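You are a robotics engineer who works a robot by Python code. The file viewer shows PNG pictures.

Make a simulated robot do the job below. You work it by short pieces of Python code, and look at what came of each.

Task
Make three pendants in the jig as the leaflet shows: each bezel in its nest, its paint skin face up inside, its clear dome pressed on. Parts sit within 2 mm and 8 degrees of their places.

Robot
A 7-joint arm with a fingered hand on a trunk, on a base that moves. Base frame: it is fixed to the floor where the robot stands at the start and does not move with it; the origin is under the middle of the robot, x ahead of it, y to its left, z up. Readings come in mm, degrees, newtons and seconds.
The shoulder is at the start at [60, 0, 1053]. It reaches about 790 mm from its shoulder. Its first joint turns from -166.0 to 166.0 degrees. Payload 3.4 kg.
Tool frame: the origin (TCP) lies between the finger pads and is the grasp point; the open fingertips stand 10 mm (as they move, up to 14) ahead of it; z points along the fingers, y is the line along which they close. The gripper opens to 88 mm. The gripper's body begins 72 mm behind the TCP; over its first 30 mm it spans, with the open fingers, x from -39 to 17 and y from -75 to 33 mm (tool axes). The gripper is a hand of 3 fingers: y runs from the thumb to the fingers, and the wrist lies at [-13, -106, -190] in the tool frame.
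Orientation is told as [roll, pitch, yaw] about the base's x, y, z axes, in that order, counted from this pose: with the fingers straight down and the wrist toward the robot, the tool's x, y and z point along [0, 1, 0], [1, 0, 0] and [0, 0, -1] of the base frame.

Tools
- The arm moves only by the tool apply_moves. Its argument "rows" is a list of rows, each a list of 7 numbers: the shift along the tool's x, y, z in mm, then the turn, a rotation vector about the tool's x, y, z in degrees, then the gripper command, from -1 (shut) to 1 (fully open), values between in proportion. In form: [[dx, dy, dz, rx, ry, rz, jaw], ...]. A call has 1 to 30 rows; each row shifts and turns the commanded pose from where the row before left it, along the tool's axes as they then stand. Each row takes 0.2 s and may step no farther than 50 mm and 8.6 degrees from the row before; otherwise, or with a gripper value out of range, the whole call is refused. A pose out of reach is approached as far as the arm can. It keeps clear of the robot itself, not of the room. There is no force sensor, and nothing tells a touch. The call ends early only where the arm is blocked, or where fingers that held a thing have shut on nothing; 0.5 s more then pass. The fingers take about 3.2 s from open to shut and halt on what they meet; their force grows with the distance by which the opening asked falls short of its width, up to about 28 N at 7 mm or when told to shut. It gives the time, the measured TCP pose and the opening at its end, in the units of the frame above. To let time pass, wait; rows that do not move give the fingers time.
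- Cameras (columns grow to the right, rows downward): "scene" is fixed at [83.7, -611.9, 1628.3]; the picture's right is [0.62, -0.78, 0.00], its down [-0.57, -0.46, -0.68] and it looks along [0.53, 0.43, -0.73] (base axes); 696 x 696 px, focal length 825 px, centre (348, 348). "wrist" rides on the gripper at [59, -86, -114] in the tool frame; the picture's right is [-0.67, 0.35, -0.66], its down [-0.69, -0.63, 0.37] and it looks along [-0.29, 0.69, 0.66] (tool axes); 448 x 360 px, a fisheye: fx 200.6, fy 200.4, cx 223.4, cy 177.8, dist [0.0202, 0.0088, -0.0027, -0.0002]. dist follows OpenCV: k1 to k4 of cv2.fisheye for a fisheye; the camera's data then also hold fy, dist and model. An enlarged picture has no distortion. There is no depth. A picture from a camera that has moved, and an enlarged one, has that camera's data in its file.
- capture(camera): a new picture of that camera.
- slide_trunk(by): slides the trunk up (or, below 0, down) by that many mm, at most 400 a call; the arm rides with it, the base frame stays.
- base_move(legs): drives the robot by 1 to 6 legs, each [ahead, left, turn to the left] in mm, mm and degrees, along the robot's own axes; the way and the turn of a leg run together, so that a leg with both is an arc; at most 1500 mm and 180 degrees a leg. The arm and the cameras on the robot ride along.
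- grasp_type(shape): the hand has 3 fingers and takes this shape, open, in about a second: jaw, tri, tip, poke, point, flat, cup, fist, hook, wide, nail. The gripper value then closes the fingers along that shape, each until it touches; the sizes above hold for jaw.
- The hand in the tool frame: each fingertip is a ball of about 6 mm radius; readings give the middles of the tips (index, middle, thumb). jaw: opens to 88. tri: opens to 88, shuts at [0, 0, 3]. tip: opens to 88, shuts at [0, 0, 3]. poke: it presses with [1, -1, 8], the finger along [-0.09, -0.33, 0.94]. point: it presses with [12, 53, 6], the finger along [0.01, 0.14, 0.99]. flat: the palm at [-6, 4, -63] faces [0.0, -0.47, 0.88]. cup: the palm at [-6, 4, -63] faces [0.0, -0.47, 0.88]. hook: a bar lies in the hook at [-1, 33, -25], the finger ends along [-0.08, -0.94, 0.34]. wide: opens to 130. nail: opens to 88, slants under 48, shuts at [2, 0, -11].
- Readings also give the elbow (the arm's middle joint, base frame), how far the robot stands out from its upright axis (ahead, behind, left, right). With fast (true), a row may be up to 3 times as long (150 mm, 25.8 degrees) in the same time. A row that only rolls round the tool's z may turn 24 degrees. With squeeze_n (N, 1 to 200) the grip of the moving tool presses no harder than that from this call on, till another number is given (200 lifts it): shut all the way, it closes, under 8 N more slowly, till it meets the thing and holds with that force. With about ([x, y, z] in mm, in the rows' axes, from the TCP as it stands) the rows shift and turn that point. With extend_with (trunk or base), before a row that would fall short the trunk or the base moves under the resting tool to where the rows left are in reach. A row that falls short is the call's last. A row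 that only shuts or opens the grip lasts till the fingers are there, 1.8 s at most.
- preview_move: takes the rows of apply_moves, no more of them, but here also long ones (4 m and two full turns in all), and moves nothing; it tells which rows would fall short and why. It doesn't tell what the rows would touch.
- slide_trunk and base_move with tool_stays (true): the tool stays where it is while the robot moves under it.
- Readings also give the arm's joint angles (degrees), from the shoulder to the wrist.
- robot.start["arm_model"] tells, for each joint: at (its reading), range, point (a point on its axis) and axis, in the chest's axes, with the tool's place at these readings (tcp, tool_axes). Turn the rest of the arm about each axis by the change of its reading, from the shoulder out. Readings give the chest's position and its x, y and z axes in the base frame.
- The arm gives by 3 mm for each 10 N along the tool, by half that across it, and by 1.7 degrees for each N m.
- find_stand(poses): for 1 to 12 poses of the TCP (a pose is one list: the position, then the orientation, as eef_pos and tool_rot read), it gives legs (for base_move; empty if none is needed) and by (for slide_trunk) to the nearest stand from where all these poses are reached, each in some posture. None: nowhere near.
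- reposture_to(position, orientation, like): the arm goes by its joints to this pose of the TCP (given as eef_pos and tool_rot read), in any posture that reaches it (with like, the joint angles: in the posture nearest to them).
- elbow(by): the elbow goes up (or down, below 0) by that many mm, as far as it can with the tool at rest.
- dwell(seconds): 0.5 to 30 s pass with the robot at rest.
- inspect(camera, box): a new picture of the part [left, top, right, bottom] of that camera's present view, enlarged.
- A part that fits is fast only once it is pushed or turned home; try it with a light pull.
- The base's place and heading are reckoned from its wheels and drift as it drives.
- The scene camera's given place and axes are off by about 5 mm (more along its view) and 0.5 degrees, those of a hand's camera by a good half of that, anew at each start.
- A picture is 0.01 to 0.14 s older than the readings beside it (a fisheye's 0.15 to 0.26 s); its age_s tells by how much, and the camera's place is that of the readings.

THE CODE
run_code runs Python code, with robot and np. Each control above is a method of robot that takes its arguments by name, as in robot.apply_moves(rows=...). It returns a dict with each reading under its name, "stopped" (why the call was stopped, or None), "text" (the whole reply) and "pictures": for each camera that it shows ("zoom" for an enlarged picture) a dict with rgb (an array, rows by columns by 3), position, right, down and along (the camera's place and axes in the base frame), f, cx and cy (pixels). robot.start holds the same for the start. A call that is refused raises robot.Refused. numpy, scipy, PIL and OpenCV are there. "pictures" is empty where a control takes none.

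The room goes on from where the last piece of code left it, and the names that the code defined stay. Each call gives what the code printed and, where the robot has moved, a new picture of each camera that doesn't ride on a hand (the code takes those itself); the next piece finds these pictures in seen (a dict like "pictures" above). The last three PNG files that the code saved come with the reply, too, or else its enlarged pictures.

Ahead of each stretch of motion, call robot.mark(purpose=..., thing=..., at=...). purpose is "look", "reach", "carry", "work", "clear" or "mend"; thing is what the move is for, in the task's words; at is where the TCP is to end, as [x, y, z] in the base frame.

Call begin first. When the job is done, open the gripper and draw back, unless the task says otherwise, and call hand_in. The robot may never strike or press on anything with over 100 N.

Request:
begin()

```text
The code runs in /workdir/runs/start0.
time: 0.0
eef_pos: [159.4, -334.7, 1147.1]
tool_rot: [0.0, -0.1, 0.1]
width: 87.6
shape: jaw
fingertips: [[5.1, 48.4, 1.2], [-8.9, 50.0, 3.4], [-0.1, -49.2, 0.4]]
joint angles: [-10.5, -25.9, -79.7, 91.8, 9.4, 80.1, -71.7]
elbow: [-41.2, -51.1, 1288.9]
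trunk travel left (down, up): [-526.0, 64.0]
robot x, y, heading: [3.3, -0.1, -0.3]
stands out: [245.0, 245.0, 237.0, 392.0]
chest position: [-1.4, -0.2, 1053.1]
chest axes: [[1.0, 0.0, 0.0011], [0.0, 1.0, 0.0], [-0.0011, 0.0, 1.0]]
at 0 s; pictures: scene
```

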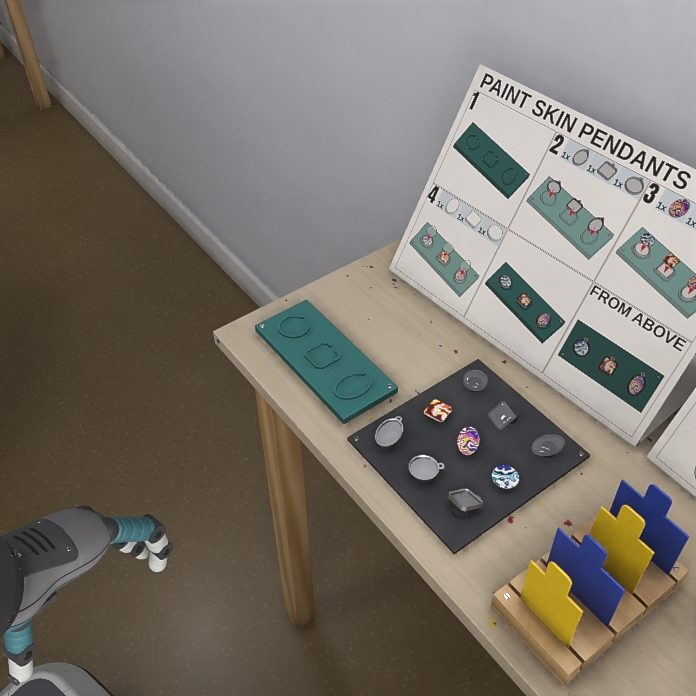

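```python
from PIL import Image
import json
print({k:v for k,v in robot.start.items() if k not in('pictures',)})
for k,p in robot.start['pictures'].items():
    print(k,{a:b for a,b in p.items() if a!='rgb'})
def zoom(cam,box,name=None):
    r=robot.inspect(camera=cam,box=box)
    p=r['pictures']['zoom']
    if name: Image.fromarray(p['rgb']).save(name)
    return p
z1=zoom('scene',[380,50,696,450],'a.png')
z2=zoom('scene',[340,330,600,570],'b.png')
z3=zoom('scene',[245,280,410,440],'c.png')
print({a:b for a,b in z3.items() if a!='rgb'}, z3['rgb'].shape)
```

```text
{'stopped': None, 'text': 'time: 0.0\neef_pos: [159.4, -334.7, 1147.1]\ntool_rot: [0.0, -0.1, 0.1]\nwidth: 87.6\nshape: jaw\nfingertips: [[5.1, 48.4, 1.2], [-8.9, 50.0, 3.4], [-0.1, -49.2, 0.4]]\njoint angles: [-10.5, -25.9, -79.7, 91.8, 9.4, 80.1, -71.7]\nelbow: [-41.2, -51.1, 1288.9]\ntrunk travel left (down, up): [-526.0, 64.0]\nrobot x, y, heading: [3.3, -0.1, -0.3]\nstands out: [245.0, 245.0, 237.0, 392.0]\nchest position: [-1.4, -0.2, 1053.1]\nchest axes: [[1.0, 0.0, 0.0011], [0.0, 1.0, 0.0], [-0.0011, 0.0, 1.0]]', 'time': 0.0, 'eef_pos': [159.4, -334.7, 1147.1], 'tool_rot': [0.0, -0.1, 0.1], 'width': 87.6, 'shape': 'jaw', 'fingertips': [[5.1, 48.4, 1.2], [-8.9, 50.0, 3.4], [-0.1, -49.2, 0.4]], 'joint angles': [-10.5, -25.9, -79.7, 91.8, 9.4, 80.1, -71.7], 'elbow': [-41.2, -51.1, 1288.9], 'trunk travel left (down, up)': [-526.0, 64.0], 'robot x, y, heading': [3.3, -0.1, -0.3], 'stands out': [245.0, 245.0, 237.0, 392.0], 'chest position': [-1.4, -0.2, 1053.1], 'chest axes': [[1.0, 0.0, 0.0011], [0.0, 1.0, 0.0], [-0.0011, 0.0, 1.0]], 'arm_model': {'at': [-10.53, -25.87, -79.72, 91.8, 9.43, 80.1, -71.66], 'range': [[-164.0, 164.0], [-84.0, 118.0], [-147.0, 147.0], [2.0, 147.0], [-164.0, 164.0], [-115.0, 115.0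], [-172.0, 172.0]], 'point': [[61.0, 0.0, -153.2], [61.1, 0.0, 0.3], [27.7, -6.3, 70.6], [-38.7, -52.9, 237.4], [-18.1, -149.6, 273.1], [56.0, -347.1, 283.5], [98.1, -347.1, 227.6]], 'axis': [[-0.0011, 0.0, -1.0], [-0.1827, 0.9832, 0.0002], [-0.428, -0.0797, 0.9003], [0.8383, 0.3372, 0.4284], [0.351, -0.9351, 0.0492], [0.7586, 0.3147, 0.5705], [0.6011, -0.0003, -0.7992]], 'slides': [False, False, False, False, False, False, False], 'tcp': [161.7, -334.5, 93.6], 'tool_axes': [[0.0001, 1.0, -0.0003], [1.0, -0.0001, -0.0009], [-0.0009, -0.0003, -1.0]]}}
scene {'position': array([  83.7, -611.9, 1628.3]), 'right': array([ 0.6244, -0.7811,  0.    ]), 'down': array([-0.5707, -0.4562, -0.6828]), 'along': array([ 0.5333,  0.4263, -0.7306]), 'f': 824.8, 'cx': 348.0, 'cy': 348.0, 'age_s': 0.041}
wrist {'position': array([  73.3, -277. , 1260.6]), 'right': array([ 0.3461, -0.67  ,  0.6568]), 'down': array([-0.6291, -0.6851, -0.3672]), 'along': array([ 0.696 , -0.2861, -0.6586]), 'f': 200.6, 'cx': 223.4, 'cy': 177.8, 'fy': 200.4, 'dist': array([ 0.0202,  0.0088, -0.0027, -0.0002]), 'model': 'fisheye', 'age_s': 0.225}
{'position': array([  83.7, -611.9, 1628.3]), 'right': array([ 0.6244, -0.7811,  0.    ]), 'down': array([-0.5707, -0.4562, -0.6828]), 'along': array([ 0.5333,  0.4263, -0.7306]), 'f': 3479.2, 'cx': 434.5, 'cy': 297.4, 'age_s': 0.041} (696, 696, 3)
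at 0 s; pictures: a.png, b.png, c.png
```

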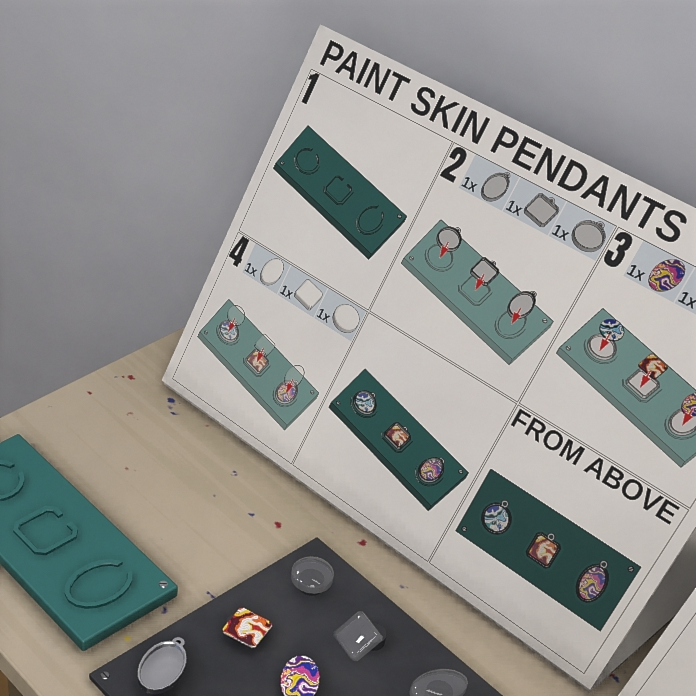

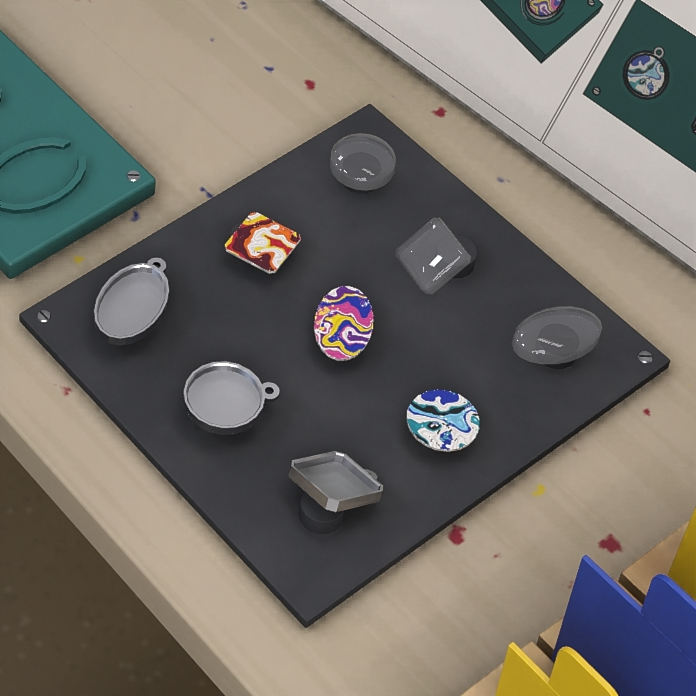

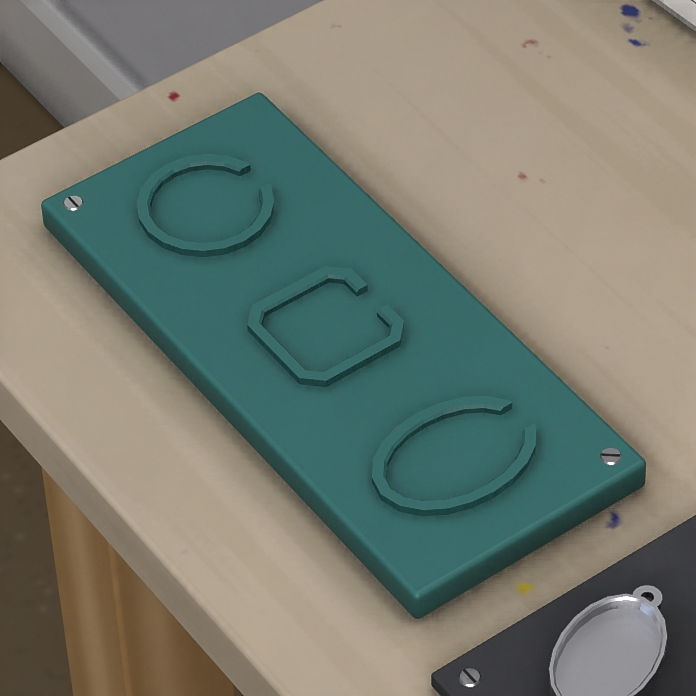

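```python
z=zoom('scene',[550,285,696,431],'a.png')
z=zoom('scene',[520,125,696,301],'b.png')
z=zoom('scene',[400,180,580,360],'c.png')
```

```text
at 0 s; pictures: a.png, b.png, c.png
```

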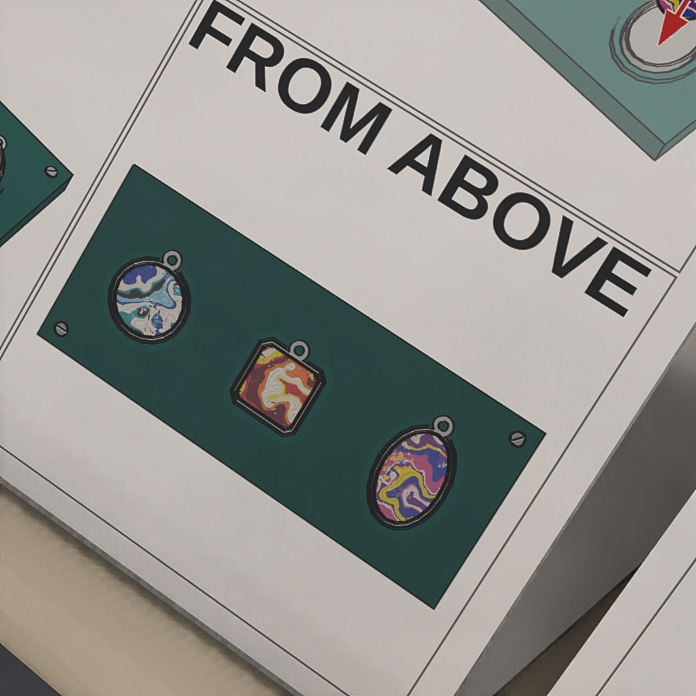

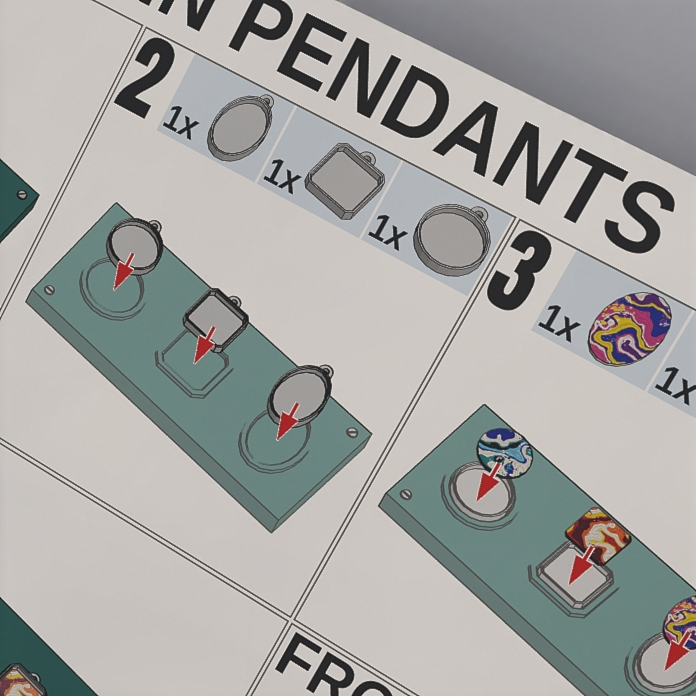

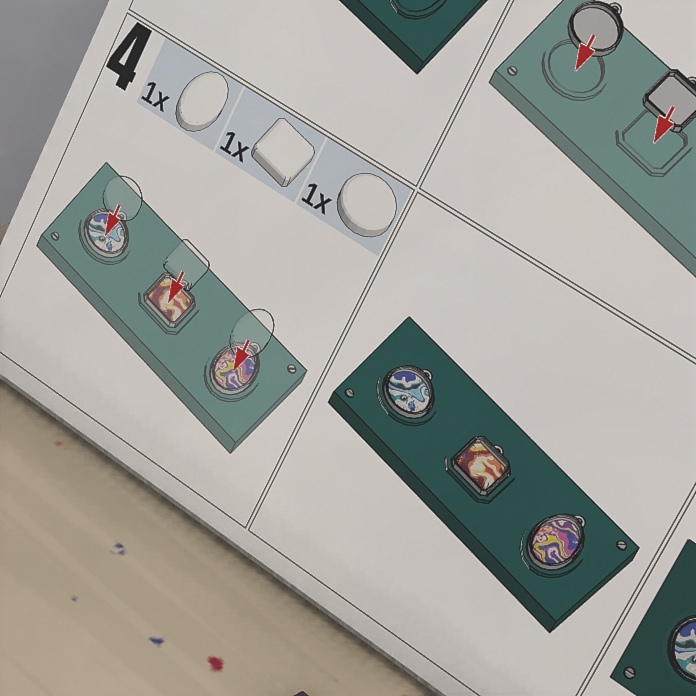

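```python
z=zoom('scene',[365,400,495,530],'a.png')
z=zoom('scene',[410,385,530,505],'b.png')
z=zoom('scene',[452,355,572,475],'c.png')
```

```text
at 0 s; pictures: a.png, b.png, c.png
```

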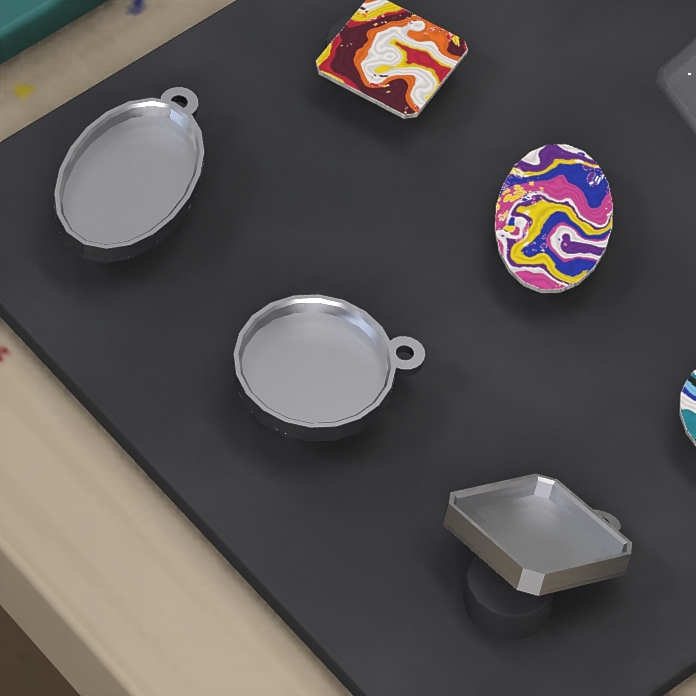

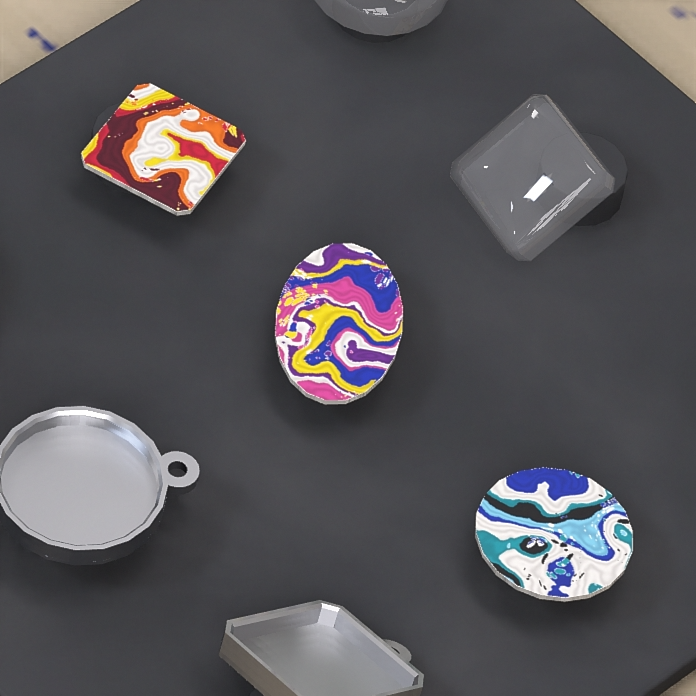

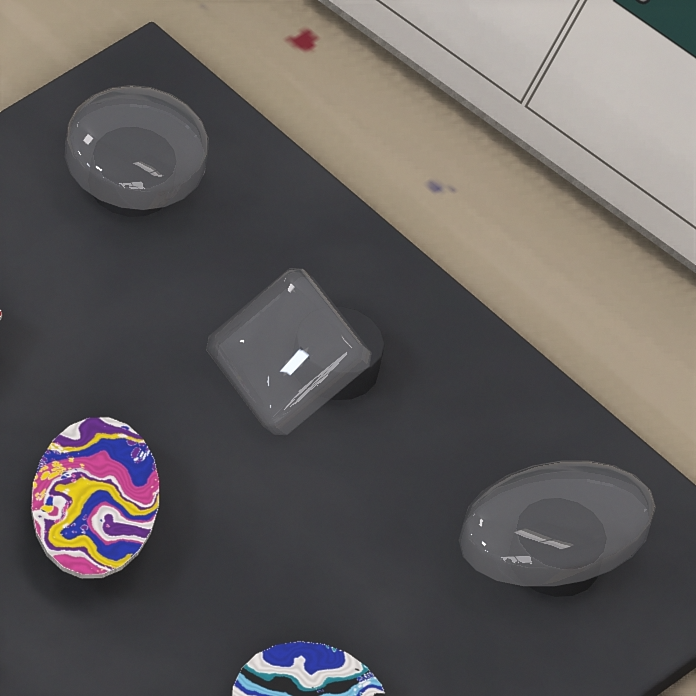

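```python
w0=robot.capture(camera='wrist')['pictures']['wrist']
Image.fromarray(w0['rgb']).resize((1344,1080),Image.LANCZOS).save('a.png')
z=zoom('scene',[436,470,496,530],'b.png')
z=zoom('scene',[473,385,533,445],'c.png')
```

```text
at 0 s; pictures: a.png, b.png, c.png
```

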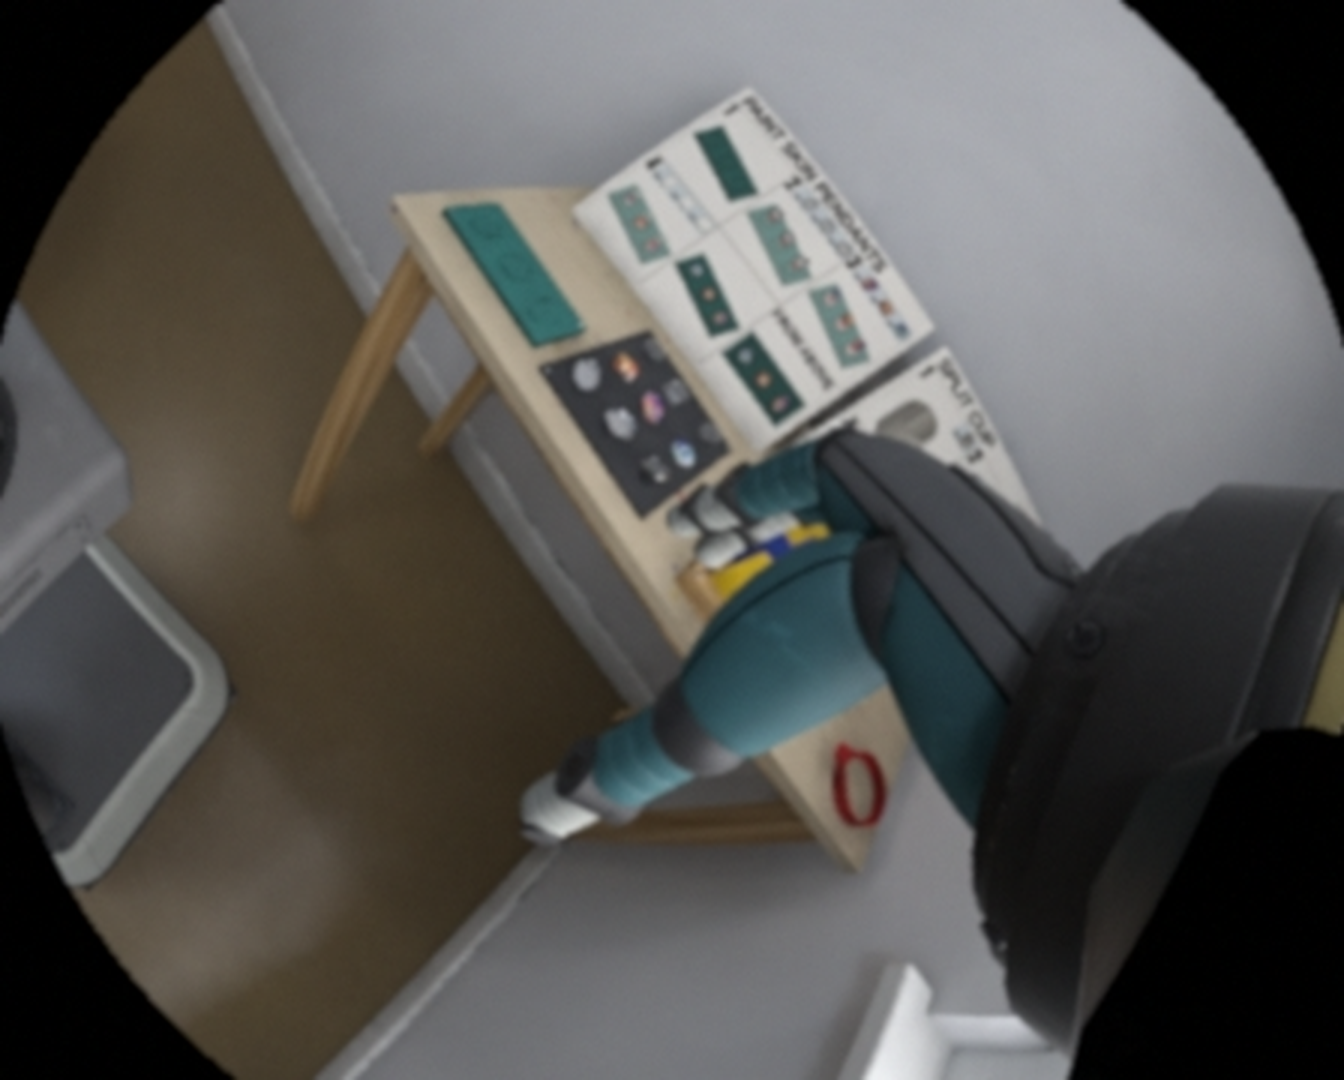

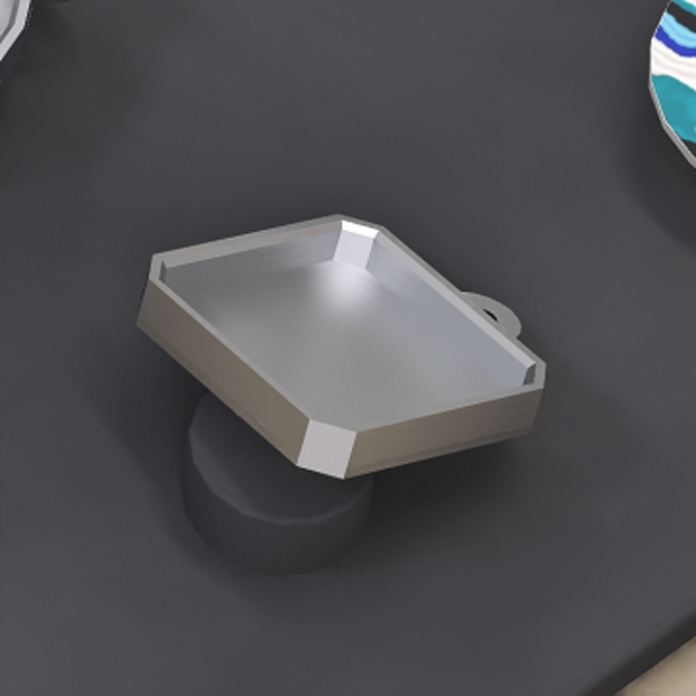

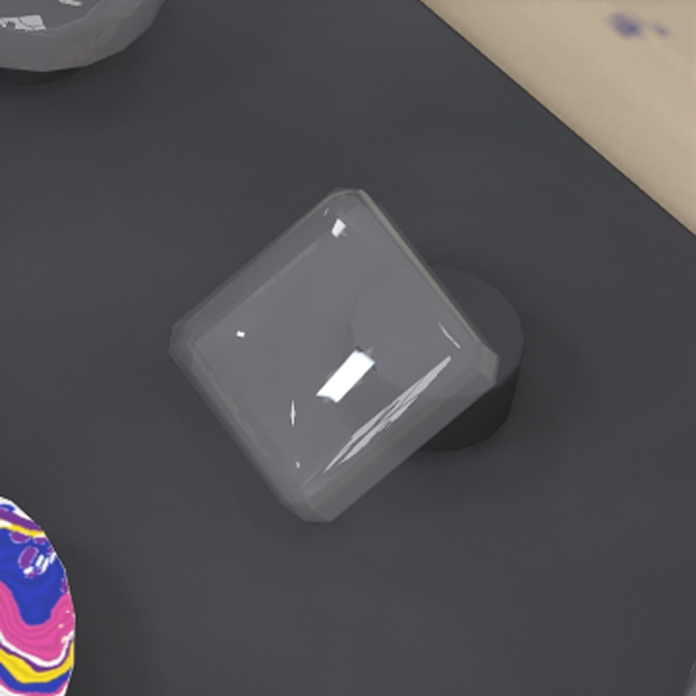

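```python
wz1=zoom('wrist',[175,102,250,177],'a.png')
wz2=zoom('wrist',[135,58,205,128],'b.png')
z=zoom('scene',[410,383,470,443],'c.png')
for p in (wz1,wz2): print({a:b for a,b in p.items() if a!='rgb'}, p['rgb'].shape)
```

```text
{'position': array([  73.3, -277. , 1260.6]), 'right': array([ 0.3461, -0.67  ,  0.6568]), 'down': array([-0.6291, -0.6851, -0.3672]), 'along': array([ 0.696 , -0.2861, -0.6586]), 'f': 1120.3, 'cx': 289.9, 'cy': 452.0, 'age_s': 0.225} (448, 448, 3)
{'position': array([  73.3, -277. , 1260.6]), 'right': array([ 0.3461, -0.67  ,  0.6568]), 'down': array([-0.6291, -0.6851, -0.3672]), 'along': array([ 0.696 , -0.2861, -0.6586]), 'f': 952.1, 'cx': 522.9, 'cy': 689.8, 'age_s': 0.225} (448, 448, 3)
at 0 s; pictures: a.png, b.png, c.png
```

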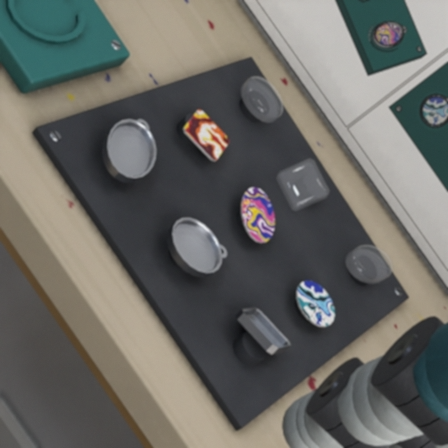

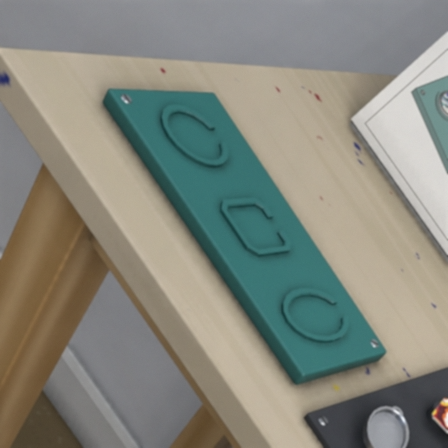

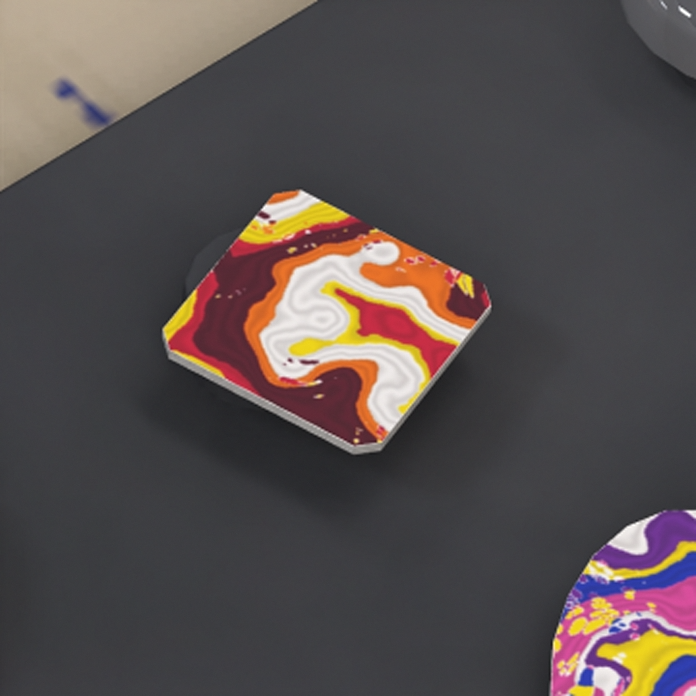

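```python
import cv2
from scipy.spatial.transform import Rotation as Rot
from scipy.optimize import least_squares
np.set_printoptions(precision=2,suppress=True,linewidth=160)
def camR(p):
    M=np.array([p['right'],p['down'],p['along']],float).T
    U,S,Vt=np.linalg.svd(M); return U@Vt
def ray(p,uv):
    d=camR(p)@np.array([(uv[0]-p['cx'])/p['f'],(uv[1]-p['cy'])/p['f'],1.0])
    return np.array(p['position'],float),d/np.linalg.norm(d)
def proj(p,X):
    q=(np.atleast_2d(X)-p['position'])@camR(p)
    return np.stack([p['cx']+p['f']*q[:,0]/q[:,2],p['cy']+p['f']*q[:,1]/q[:,2]],1)
def tri(obs):
    A=np.zeros((3,3));b=np.zeros(3);rs=[ray(p,uv) for p,uv in obs]
    for o,d in rs:
        M=np.eye(3)-np.outer(d,d);A+=M;b+=M@o
    X=np.linalg.solve(A,b)
    return X,[float(np.linalg.norm(np.cross(X-o,d))) for o,d in rs]
def onz(p,uv,z):
    o,d=ray(p,uv);return o+d*(z-o[2])/d[2]
for n,a,b in [('ms1',(z2,(43.5,316)),(wz1,(55,136))),('ms2',(z2,(645,357)),(wz1,(397.5,292))),
 ('cL',(z2,(20,316)),(wz1,(34,131))),('cT',(z2,(370,104)),(wz1,(253,58))),('cR',(z2,(669,362)),(wz1,(408,296))),('cB',(z2,(304,623)),(wz1,(239,428))),
 ('js1',(z3,(73,203)),(wz2,(126,99))),('js2',(z3,(610.5,456)),(wz2,(375,343))),
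 ('red1',(z3,(174,96)),(wz2,(163,71))),('red2',(z2,(457,535)),(wz1,(312,383))),('red3',(z2,(440,112)),(wz1,(285,81))),
 ('ovskin',(z2,(344,323)),(wz1,(258,214))),('rskin',(z2,(443,419)),(wz1,(315,303)))]:
    print(n,*tri([a,b]))
```

```text
ms1 [ 550.31 -250.52  845.14] [2.9221645750380962, 2.922164575037985]
ms2 [ 693.36 -469.76  847.73] [1.9258256389851456, 1.925825638985237]
cL [ 545.65 -241.09  841.39] [2.4605127109119573, 2.460512710911922]
cT [ 743.57 -296.37  850.13] [3.224154807079035, 3.2241548070789263]
cR [ 698.28 -478.46  847.83] [2.854126826560807, 2.854126826560655]
cB [ 496.08 -425.12  844.03] [1.5843934902135075, 1.5843934902133787]
js1 [613.12 -40.48 853.35] [4.659496218084455, 4.659496218084423]
js2 [ 634.86 -235.94  853.4 ] [3.65997884922641, 3.659978849226366]
red1 [677.61 -24.54 842.42] [4.903574037703044, 4.903574037702977]
red2 [ 570.29 -450.82  841.13] [1.8637848055182924, 1.8637848055180941]
red3 [ 765.9  -322.64  843.58] [3.41755752731111, 3.4175575273110903]
ovskin [ 621.56 -360.29  857.18] [2.8148811283777513, 2.81488112837786]
rskin [ 605.15 -420.39  856.74] [2.0136669309441895, 2.013666930944309]
at 0 s; pictures: none, as the robot has not moved
```

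```python
def tiles(cam,boxes): return [robot.inspect(camera=cam,box=b)['pictures']['zoom'] for b in boxes]
boxes=[[x,y,x+116,y+116] for x in (200,300,400,500) for y in (250,350,450)]
S0=tiles('scene',boxes)
def ortho(pics,c,z,half,res,ang=0):
    # top view, up = heading ang, 
    n=int(2*half[0]/res);m=int(2*half[1]/res)
    u,v=np.meshgrid((np.arange(n)-n/2+.5)*res,(np.arange(m)-m/2+.5)*res)
    a=np.radians(ang);up=np.array([np.cos(a),np.sin(a)]);rt=np.array([np.sin(a),-np.cos(a)])
    X=np.stack([c[0]+u*rt[0]-v*up[0],c[1]+u*rt[1]-v*up[1],0*u+z],-1).reshape(-1,3)
    out=np.zeros((m,n,3),np.uint8)
    for p in pics:
        uv=proj(p,X).reshape(m,n,2).astype(np.float32)
        H,W=p['rgb'].shape[:2]
        ok=(uv[...,0]>1)&(uv[...,0]<W-2)&(uv[...,1]>1)&(uv[...,1]<H-2)
        im=cv2.remap(p['rgb'],uv[...,0],uv[...,1],cv2.INTER_CUBIC)
        out[ok]=im[ok]
    return out
def save(im,n): Image.fromarray(im).save(n)
save(ortho(S0,(620,-240),855,(270,160),0.4),'a.png')
print([(p['f'],p['cx'],p['cy']) for p in S0])
L0=zoom('scene',[552,308,668,424],'b.png')
h0=zoom('scene',[80,490,196,606],'c.png')
print(onz(robot.start['pictures']['scene'],(214,332),840),onz(robot.start['pictures']['scene'],(540,690),840))
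```

```text
[(4948.9, 888.0, 588.0), (4948.9, 888.0, -12.0), (4948.9, 888.0, -612.0), (4948.9, 288.0, 588.0), (4948.9, 288.0, -12.0), (4948.9, 288.0, -612.0), (4948.9, -312.0, 588.0), (4948.9, -312.0, -12.0), (4948.9, -312.0, -612.0), (4948.9, -912.0, 588.0), (4948.9, -912.0, -12.0), (4948.9, -912.0, -612.0)]
[570.45   5.75 840.  ] [ 427.44 -568.87  840.  ]
at 0 s; pictures: a.png, b.png, c.png
```

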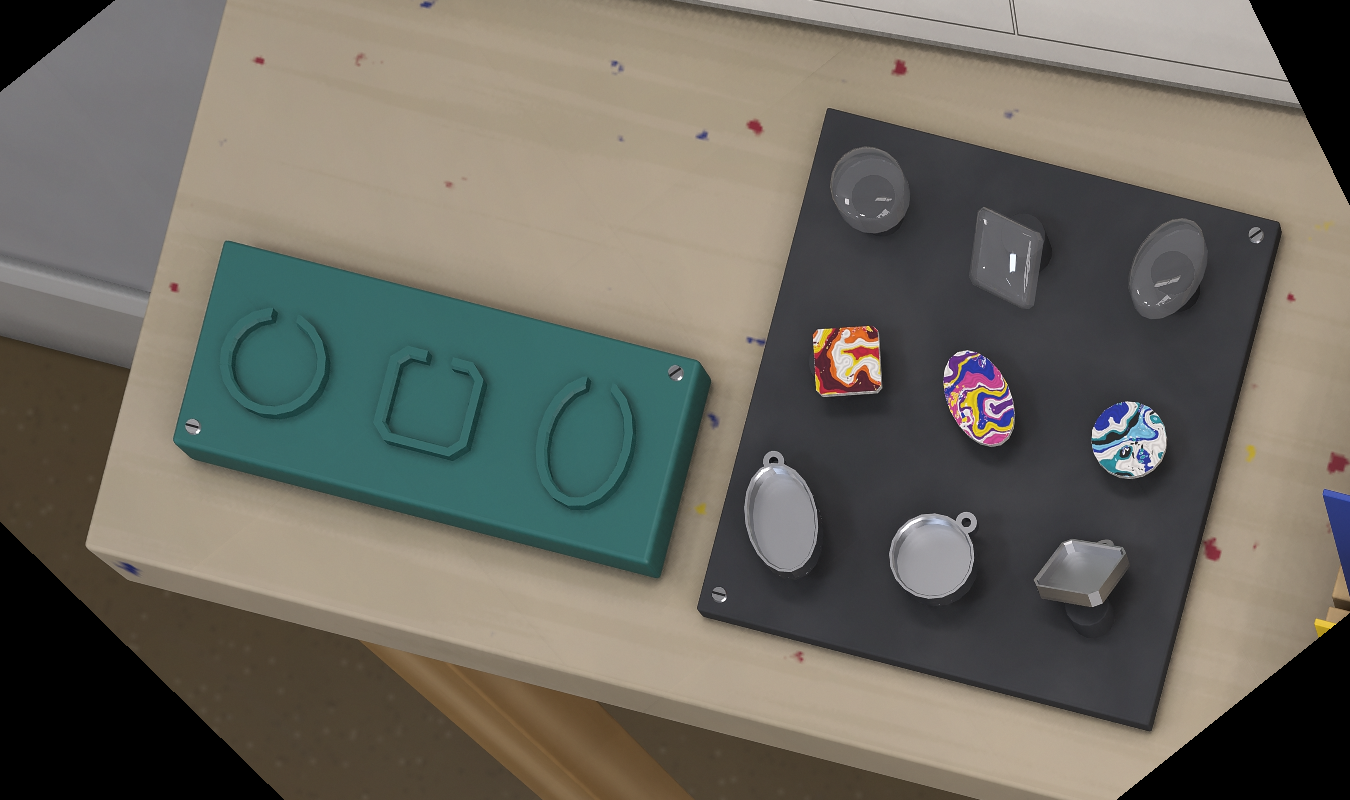

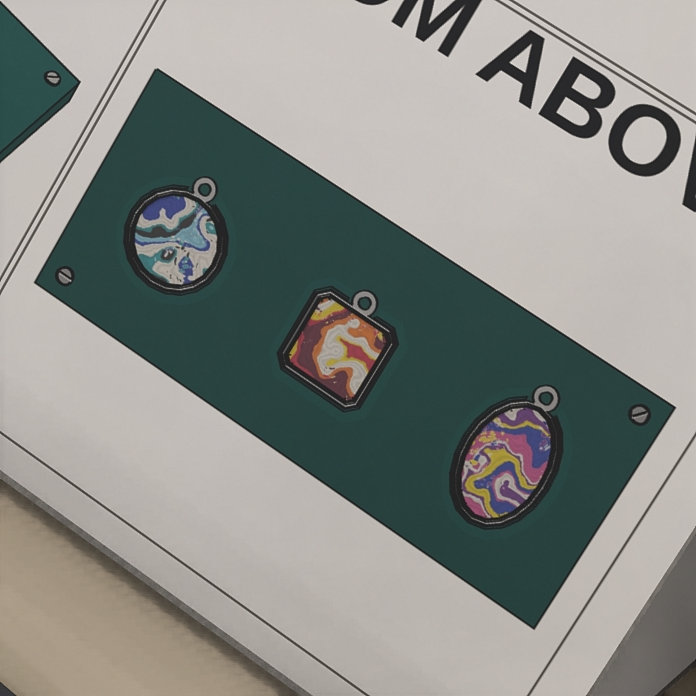

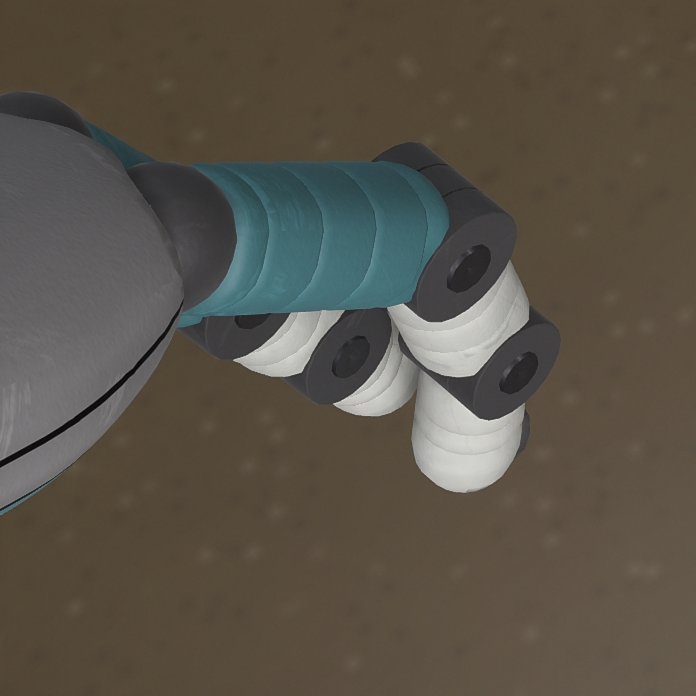

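```python
for uv in [(41.5,203),(261,92),(646,458),(417,594)]: print(onz(z3,uv,853))
src=np.float32([(156,68),(676,407),(535,629),(34,284)])
W,H=194,82;s=7
Hm=cv2.getPerspectiveTransform(src,np.float32([(0,0),(W*s,0),(W*s,H*s),(0,H*s)]))
leaf=cv2.warpPerspective(L0['rgb'],Hm,(W*s,H*s),flags=cv2.INTER_CUBIC)
save(leaf,'a.png')
def px2w(u,v): return (620-(v-400)*.4,-240-(u-675)*.4)
sk={'r':px2w(1129,440),'s':px2w(847,360),'o':px2w(979,398)}
ims={k:ortho(S0,c,855,(28,28),1/7) for k,c in sk.items()}
save(np.hstack(list(ims.values())),'b.png')
```

```text
[604.43 -38.2  853.  ]
[685.55 -59.09 853.  ]
[ 638.05 -247.94  853.  ]
[ 556.97 -227.25  853.  ]
at 0 s; pictures: a.png, b.png
```

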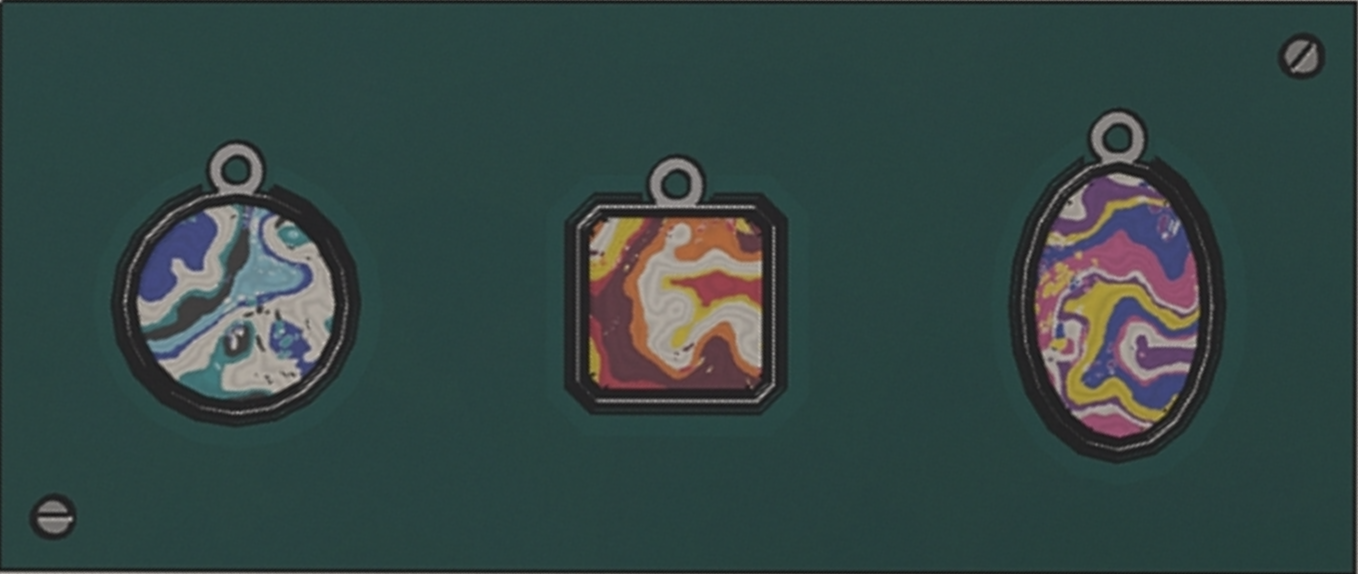

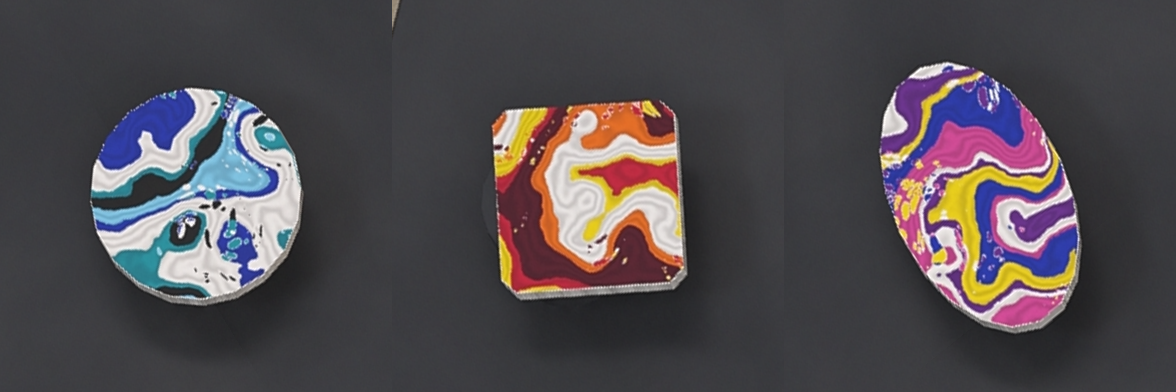

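```python
R0=np.array([[0,1,0],[1,0,0],[0,0,-1.]]).T
def Rt(rpy): return Rot.from_euler('xyz',rpy,degrees=True).as_matrix()@R0
def rpy_of(R): return Rot.from_matrix(R@R0.T).as_euler('xyz',degrees=True)
am=robot.start['arm_model']
def fk(q):
    R=np.eye(3);t=np.zeros(3);pts=[]
    for i in range(7):
        a=np.array(am['axis'][i]);a=a/np.linalg.norm(a);p=np.array(am['point'][i])
        pts.append(R@p+t)
        Ri=Rot.from_rotvec(a*np.radians(q[i]-am['at'][i])).as_matrix()
        t=t+R@(p-Ri@p);R=R@Ri
    return R@np.array(am['tcp'])+t,R@np.array(am['tool_axes']).T,np.array(pts)
rng=np.array(am['range'])
def ik(P,R,base,q0,zc=1053):
    Rb=Rot.from_euler('z',base[2],degrees=True).as_matrix();tb=np.array([base[0],base[1],zc])
    Pc=Rb.T@(np.array(P)-tb);Rc=Rb.T@R
    def f(q):
        p,r,_=fk(q);return np.r_[p-Pc,Rot.from_matrix(r@Rc.T).as_rotvec()*300,(q-q0)*0.01]
    s=least_squares(f,q0,bounds=(rng[:,0],rng[:,1]))
    return s.x,np.linalg.norm(s.fun[:6]),Rb@fk(s.x)[2][3]+tb
poses=[[600,-280,960,0,0,-60],[574,-282,857,0,0,-82],[603,-204,857,0,0,-104],[636,-80,857,0,0,-104],[558,-343,857,0,0,-136],[552,-402,857,0,25,-110],[635,-309,857,0,0,-87],[621,-361,857,0,0,-70],[604,-421,857,0,0,-102],[704,-318,857,0,0,-104],[677,-373,857,0,-25,-104],[672,-438,857,0,0,-116]]
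print(robot.find_stand(poses=poses)['text'])
for base in [(215,-80,-14),(230,-20,-14),(200,-130,-14)]:
    print(base);q=np.array(am['at'])
    for p in poses:
        q,e,el=ik(p[:3],Rt(p[3:]),base,q);print(q.round(0),round(e,1),el.round(0))
```

```text
legs: [[225.0, -150.0, 0.0]]
by: 0.0
(215, -80, -14)
[-31.  -5. -37. 132. -53.  33.  80.] 0.0 [ 284. -113. 1315.]
[-37.  19. -41. 135. -57.  26. 118.] 0.0 [ 383.  -74. 1291.]
[-41.  26. -30. 121. -32.  49. 127.] 0.0 [ 408.  -46. 1274.]
[-50.  33. -21. 108. -23.  63. 134.] 0.0 [ 418.   -6. 1254.]
[-19.  35. -35. 109. -19.  55. 122.] 0.0 [ 449. -100. 1249.]
[ 16.  29. -19. 107.  -2.  40.  65.] 0.0 [ 402. -182. 1265.]
[-32.  32. -40. 117. -32.  29.  99.] 0.0 [ 434.  -65. 1259.]
[-20.  29. -39. 121. -41.  11.  84.] 0.0 [ 426. -101. 1268.]
[-11.  39. -36. 105. -26.  32.  92.] 0.0 [ 457. -125. 1239.]
[-21.  46. -30.  88. -20.  51. 103.] 0.0 [ 484.  -85. 1211.]
[-33.  60. -44.  91. -33.  50. 119.] 0.0 [ 506.  -40. 1163.]
[ -4.  54. -31.  75. -15.  54.  96.] 0.0 [ 496. -150. 1182.]
(230, -20, -14)
[-29.  -2. -48. 129. -45.  25.  64.] 0.0 [ 310.  -56. 1314.]
[-40.  28. -58. 133. -36.  12.  92.] 0.0 [ 427.   -1. 1274.]
[-49.  32. -51. 124. -21.  39. 110.] 0.0 [ 433.   34. 1262.]
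[-62.  35. -43. 115. -14.  53. 121.] 0.0 [ 420.   74. 1253.]
[-19.  44. -48. 105.  -7.  50. 105.] 0.0 [ 488.  -43. 1224.]
[ 18.  37. -27.  97.   9.  43.  50.] 0.0 [ 435. -144. 1242.]
[-33.  41. -54. 115.  -3.  21.  68.] 0.0 [ 475.   -0. 1236.]
[ -9.  33. -38. 115. -13.   7.  49.] 0.0 [ 450.  -71. 1258.]
[ -8.  47. -45.  98.  -5.  29.  70.] 0.0 [ 493.  -80. 1213.]
[-23.  53. -45.  87.  -3.  45.  86.] 0.0 [ 513.  -24. 1190.]
[-34.  71. -60.  90. -11.  39. 102.] 0.0 [ 536.   24. 1121.]
[ -3.  63. -45.  66.   4.  53.  81.] 0.0 [ 524. -105. 1148.]
(200, -130, -14)
[-38.  -5. -34. 132. -53.  39.  89.] 0.0 [ 273. -159. 1315.]
[-41.  18. -35. 134. -53.  33. 122.] 0.0 [ 364. -113. 1292.]
[-44.  28. -25. 117. -28.  55. 130.] 0.0 [ 396.  -82. 1268.]
[-52.  38. -18.  99. -20.  69. 137.] 0.0 [ 412.  -40. 1239.]
[-25.  34. -33. 110. -18.  59. 128.] 0.0 [ 429. -131. 1253.]
[  7.  25. -21. 113.  -4.  39.  73.] 0.0 [ 386. -206. 1275.]
[-35.  31. -34. 116. -36.  35. 108.] 0.0 [ 413. -106. 1263.]
[-28.  27. -38. 123. -47.  16.  96.] 0.0 [ 404. -130. 1272.]
[-17.  36. -34. 108. -29.  36. 101.] 0.0 [ 436. -153. 1247.]
[-25.  46. -27.  87. -22.  56. 108.] 0.0 [ 468. -120. 1211.]
[-35.  58. -38.  89. -35.  58. 123.] 0.0 [ 486.  -79. 1169.]
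[-10.  52. -29.  78. -18.  57. 103.] 0.0 [ 480. -178. 1191.]
at 0 s; pictures: scene
```

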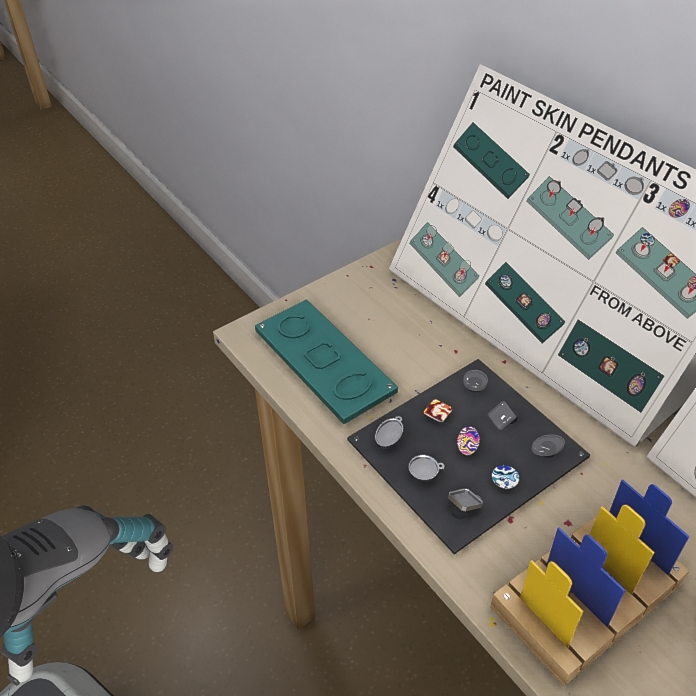

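```python
LOG=[]
def st(r,show=True):
    global cur
    cur=r;LOG.append({k:v for k,v in r.items() if k not in('pictures','text')})
    if show: print('t',r['time'],'pos',r['eef_pos'],'rot',r['tool_rot'],'w',r['width'],'tips',r['fingertips'],'q',r['joint angles'],'stopped',r['stopped'])
    return r
robot.mark(purpose='reach',thing='oval bezel',at=[574,-282,857])
r=st(robot.base_move(legs=[[223,-53,-14]]))
print(r['text'])
w1=robot.capture(camera='wrist');print(w1['text']);w1=w1['pictures']['wrist']
Image.fromarray(w1['rgb']).resize((896,720),Image.LANCZOS).save('a.png')
def camintool(p,r):
    R=Rt(r['tool_rot']);return R.T@(p['position']-np.array(r['eef_pos'])),R.T@camR(p)
np.set_printoptions(precision=4)
print(camintool(w0,robot.start));print(camintool(w1,r))
np.set_printoptions(precision=2)
```

```text
t 2.0 pos [290.0, -442.1, 1146.6] rot [0.0, -0.1, -14.1] w 87.5 tips [[5.1, 48.4, 1.2], [-8.9, 50.0, 3.4], [-0.1, -49.2, 0.4]] q [-10.6, -25.9, -79.8, 91.8, 9.5, 80.0, -71.7] stopped None
time: 2.0
eef_pos: [290.0, -442.1, 1146.6]
tool_rot: [0.0, -0.1, -14.1]
width: 87.5
shape: jaw
fingertips: [[5.1, 48.4, 1.2], [-8.9, 50.0, 3.4], [-0.1, -49.2, 0.4]]
joint angles: [-10.6, -25.9, -79.8, 91.8, 9.5, 80.0, -71.7]
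elbow: [164.6, -121.5, 1288.9]
trunk travel left (down, up): [-526.0, 64.0]
robot x, y, heading: [219.6, -79.8, -14.0]
stands out: [269.0, 252.0, 268.0, 392.0]
chest position: [215.3, -78.1, 1054.1]
chest axes: [[0.9697, -0.2443, 0.0009], [0.2443, 0.9697, 0.0], [-0.0009, 0.0002, 1.0]]
taken
(array([  57.8502,  -85.8009, -113.6499]), array([[-0.6705, -0.684 , -0.2873],
       [ 0.3461, -0.631 ,  0.6943],
       [-0.6562,  0.3661,  0.6598]]))
(array([  57.1679,  -84.997 , -112.7485]), array([[-0.6693, -0.6856, -0.2864],
       [ 0.3482, -0.6299,  0.6942],
       [-0.6563,  0.3649,  0.6604]]))
at 2 s; pictures: scene, a.png
```

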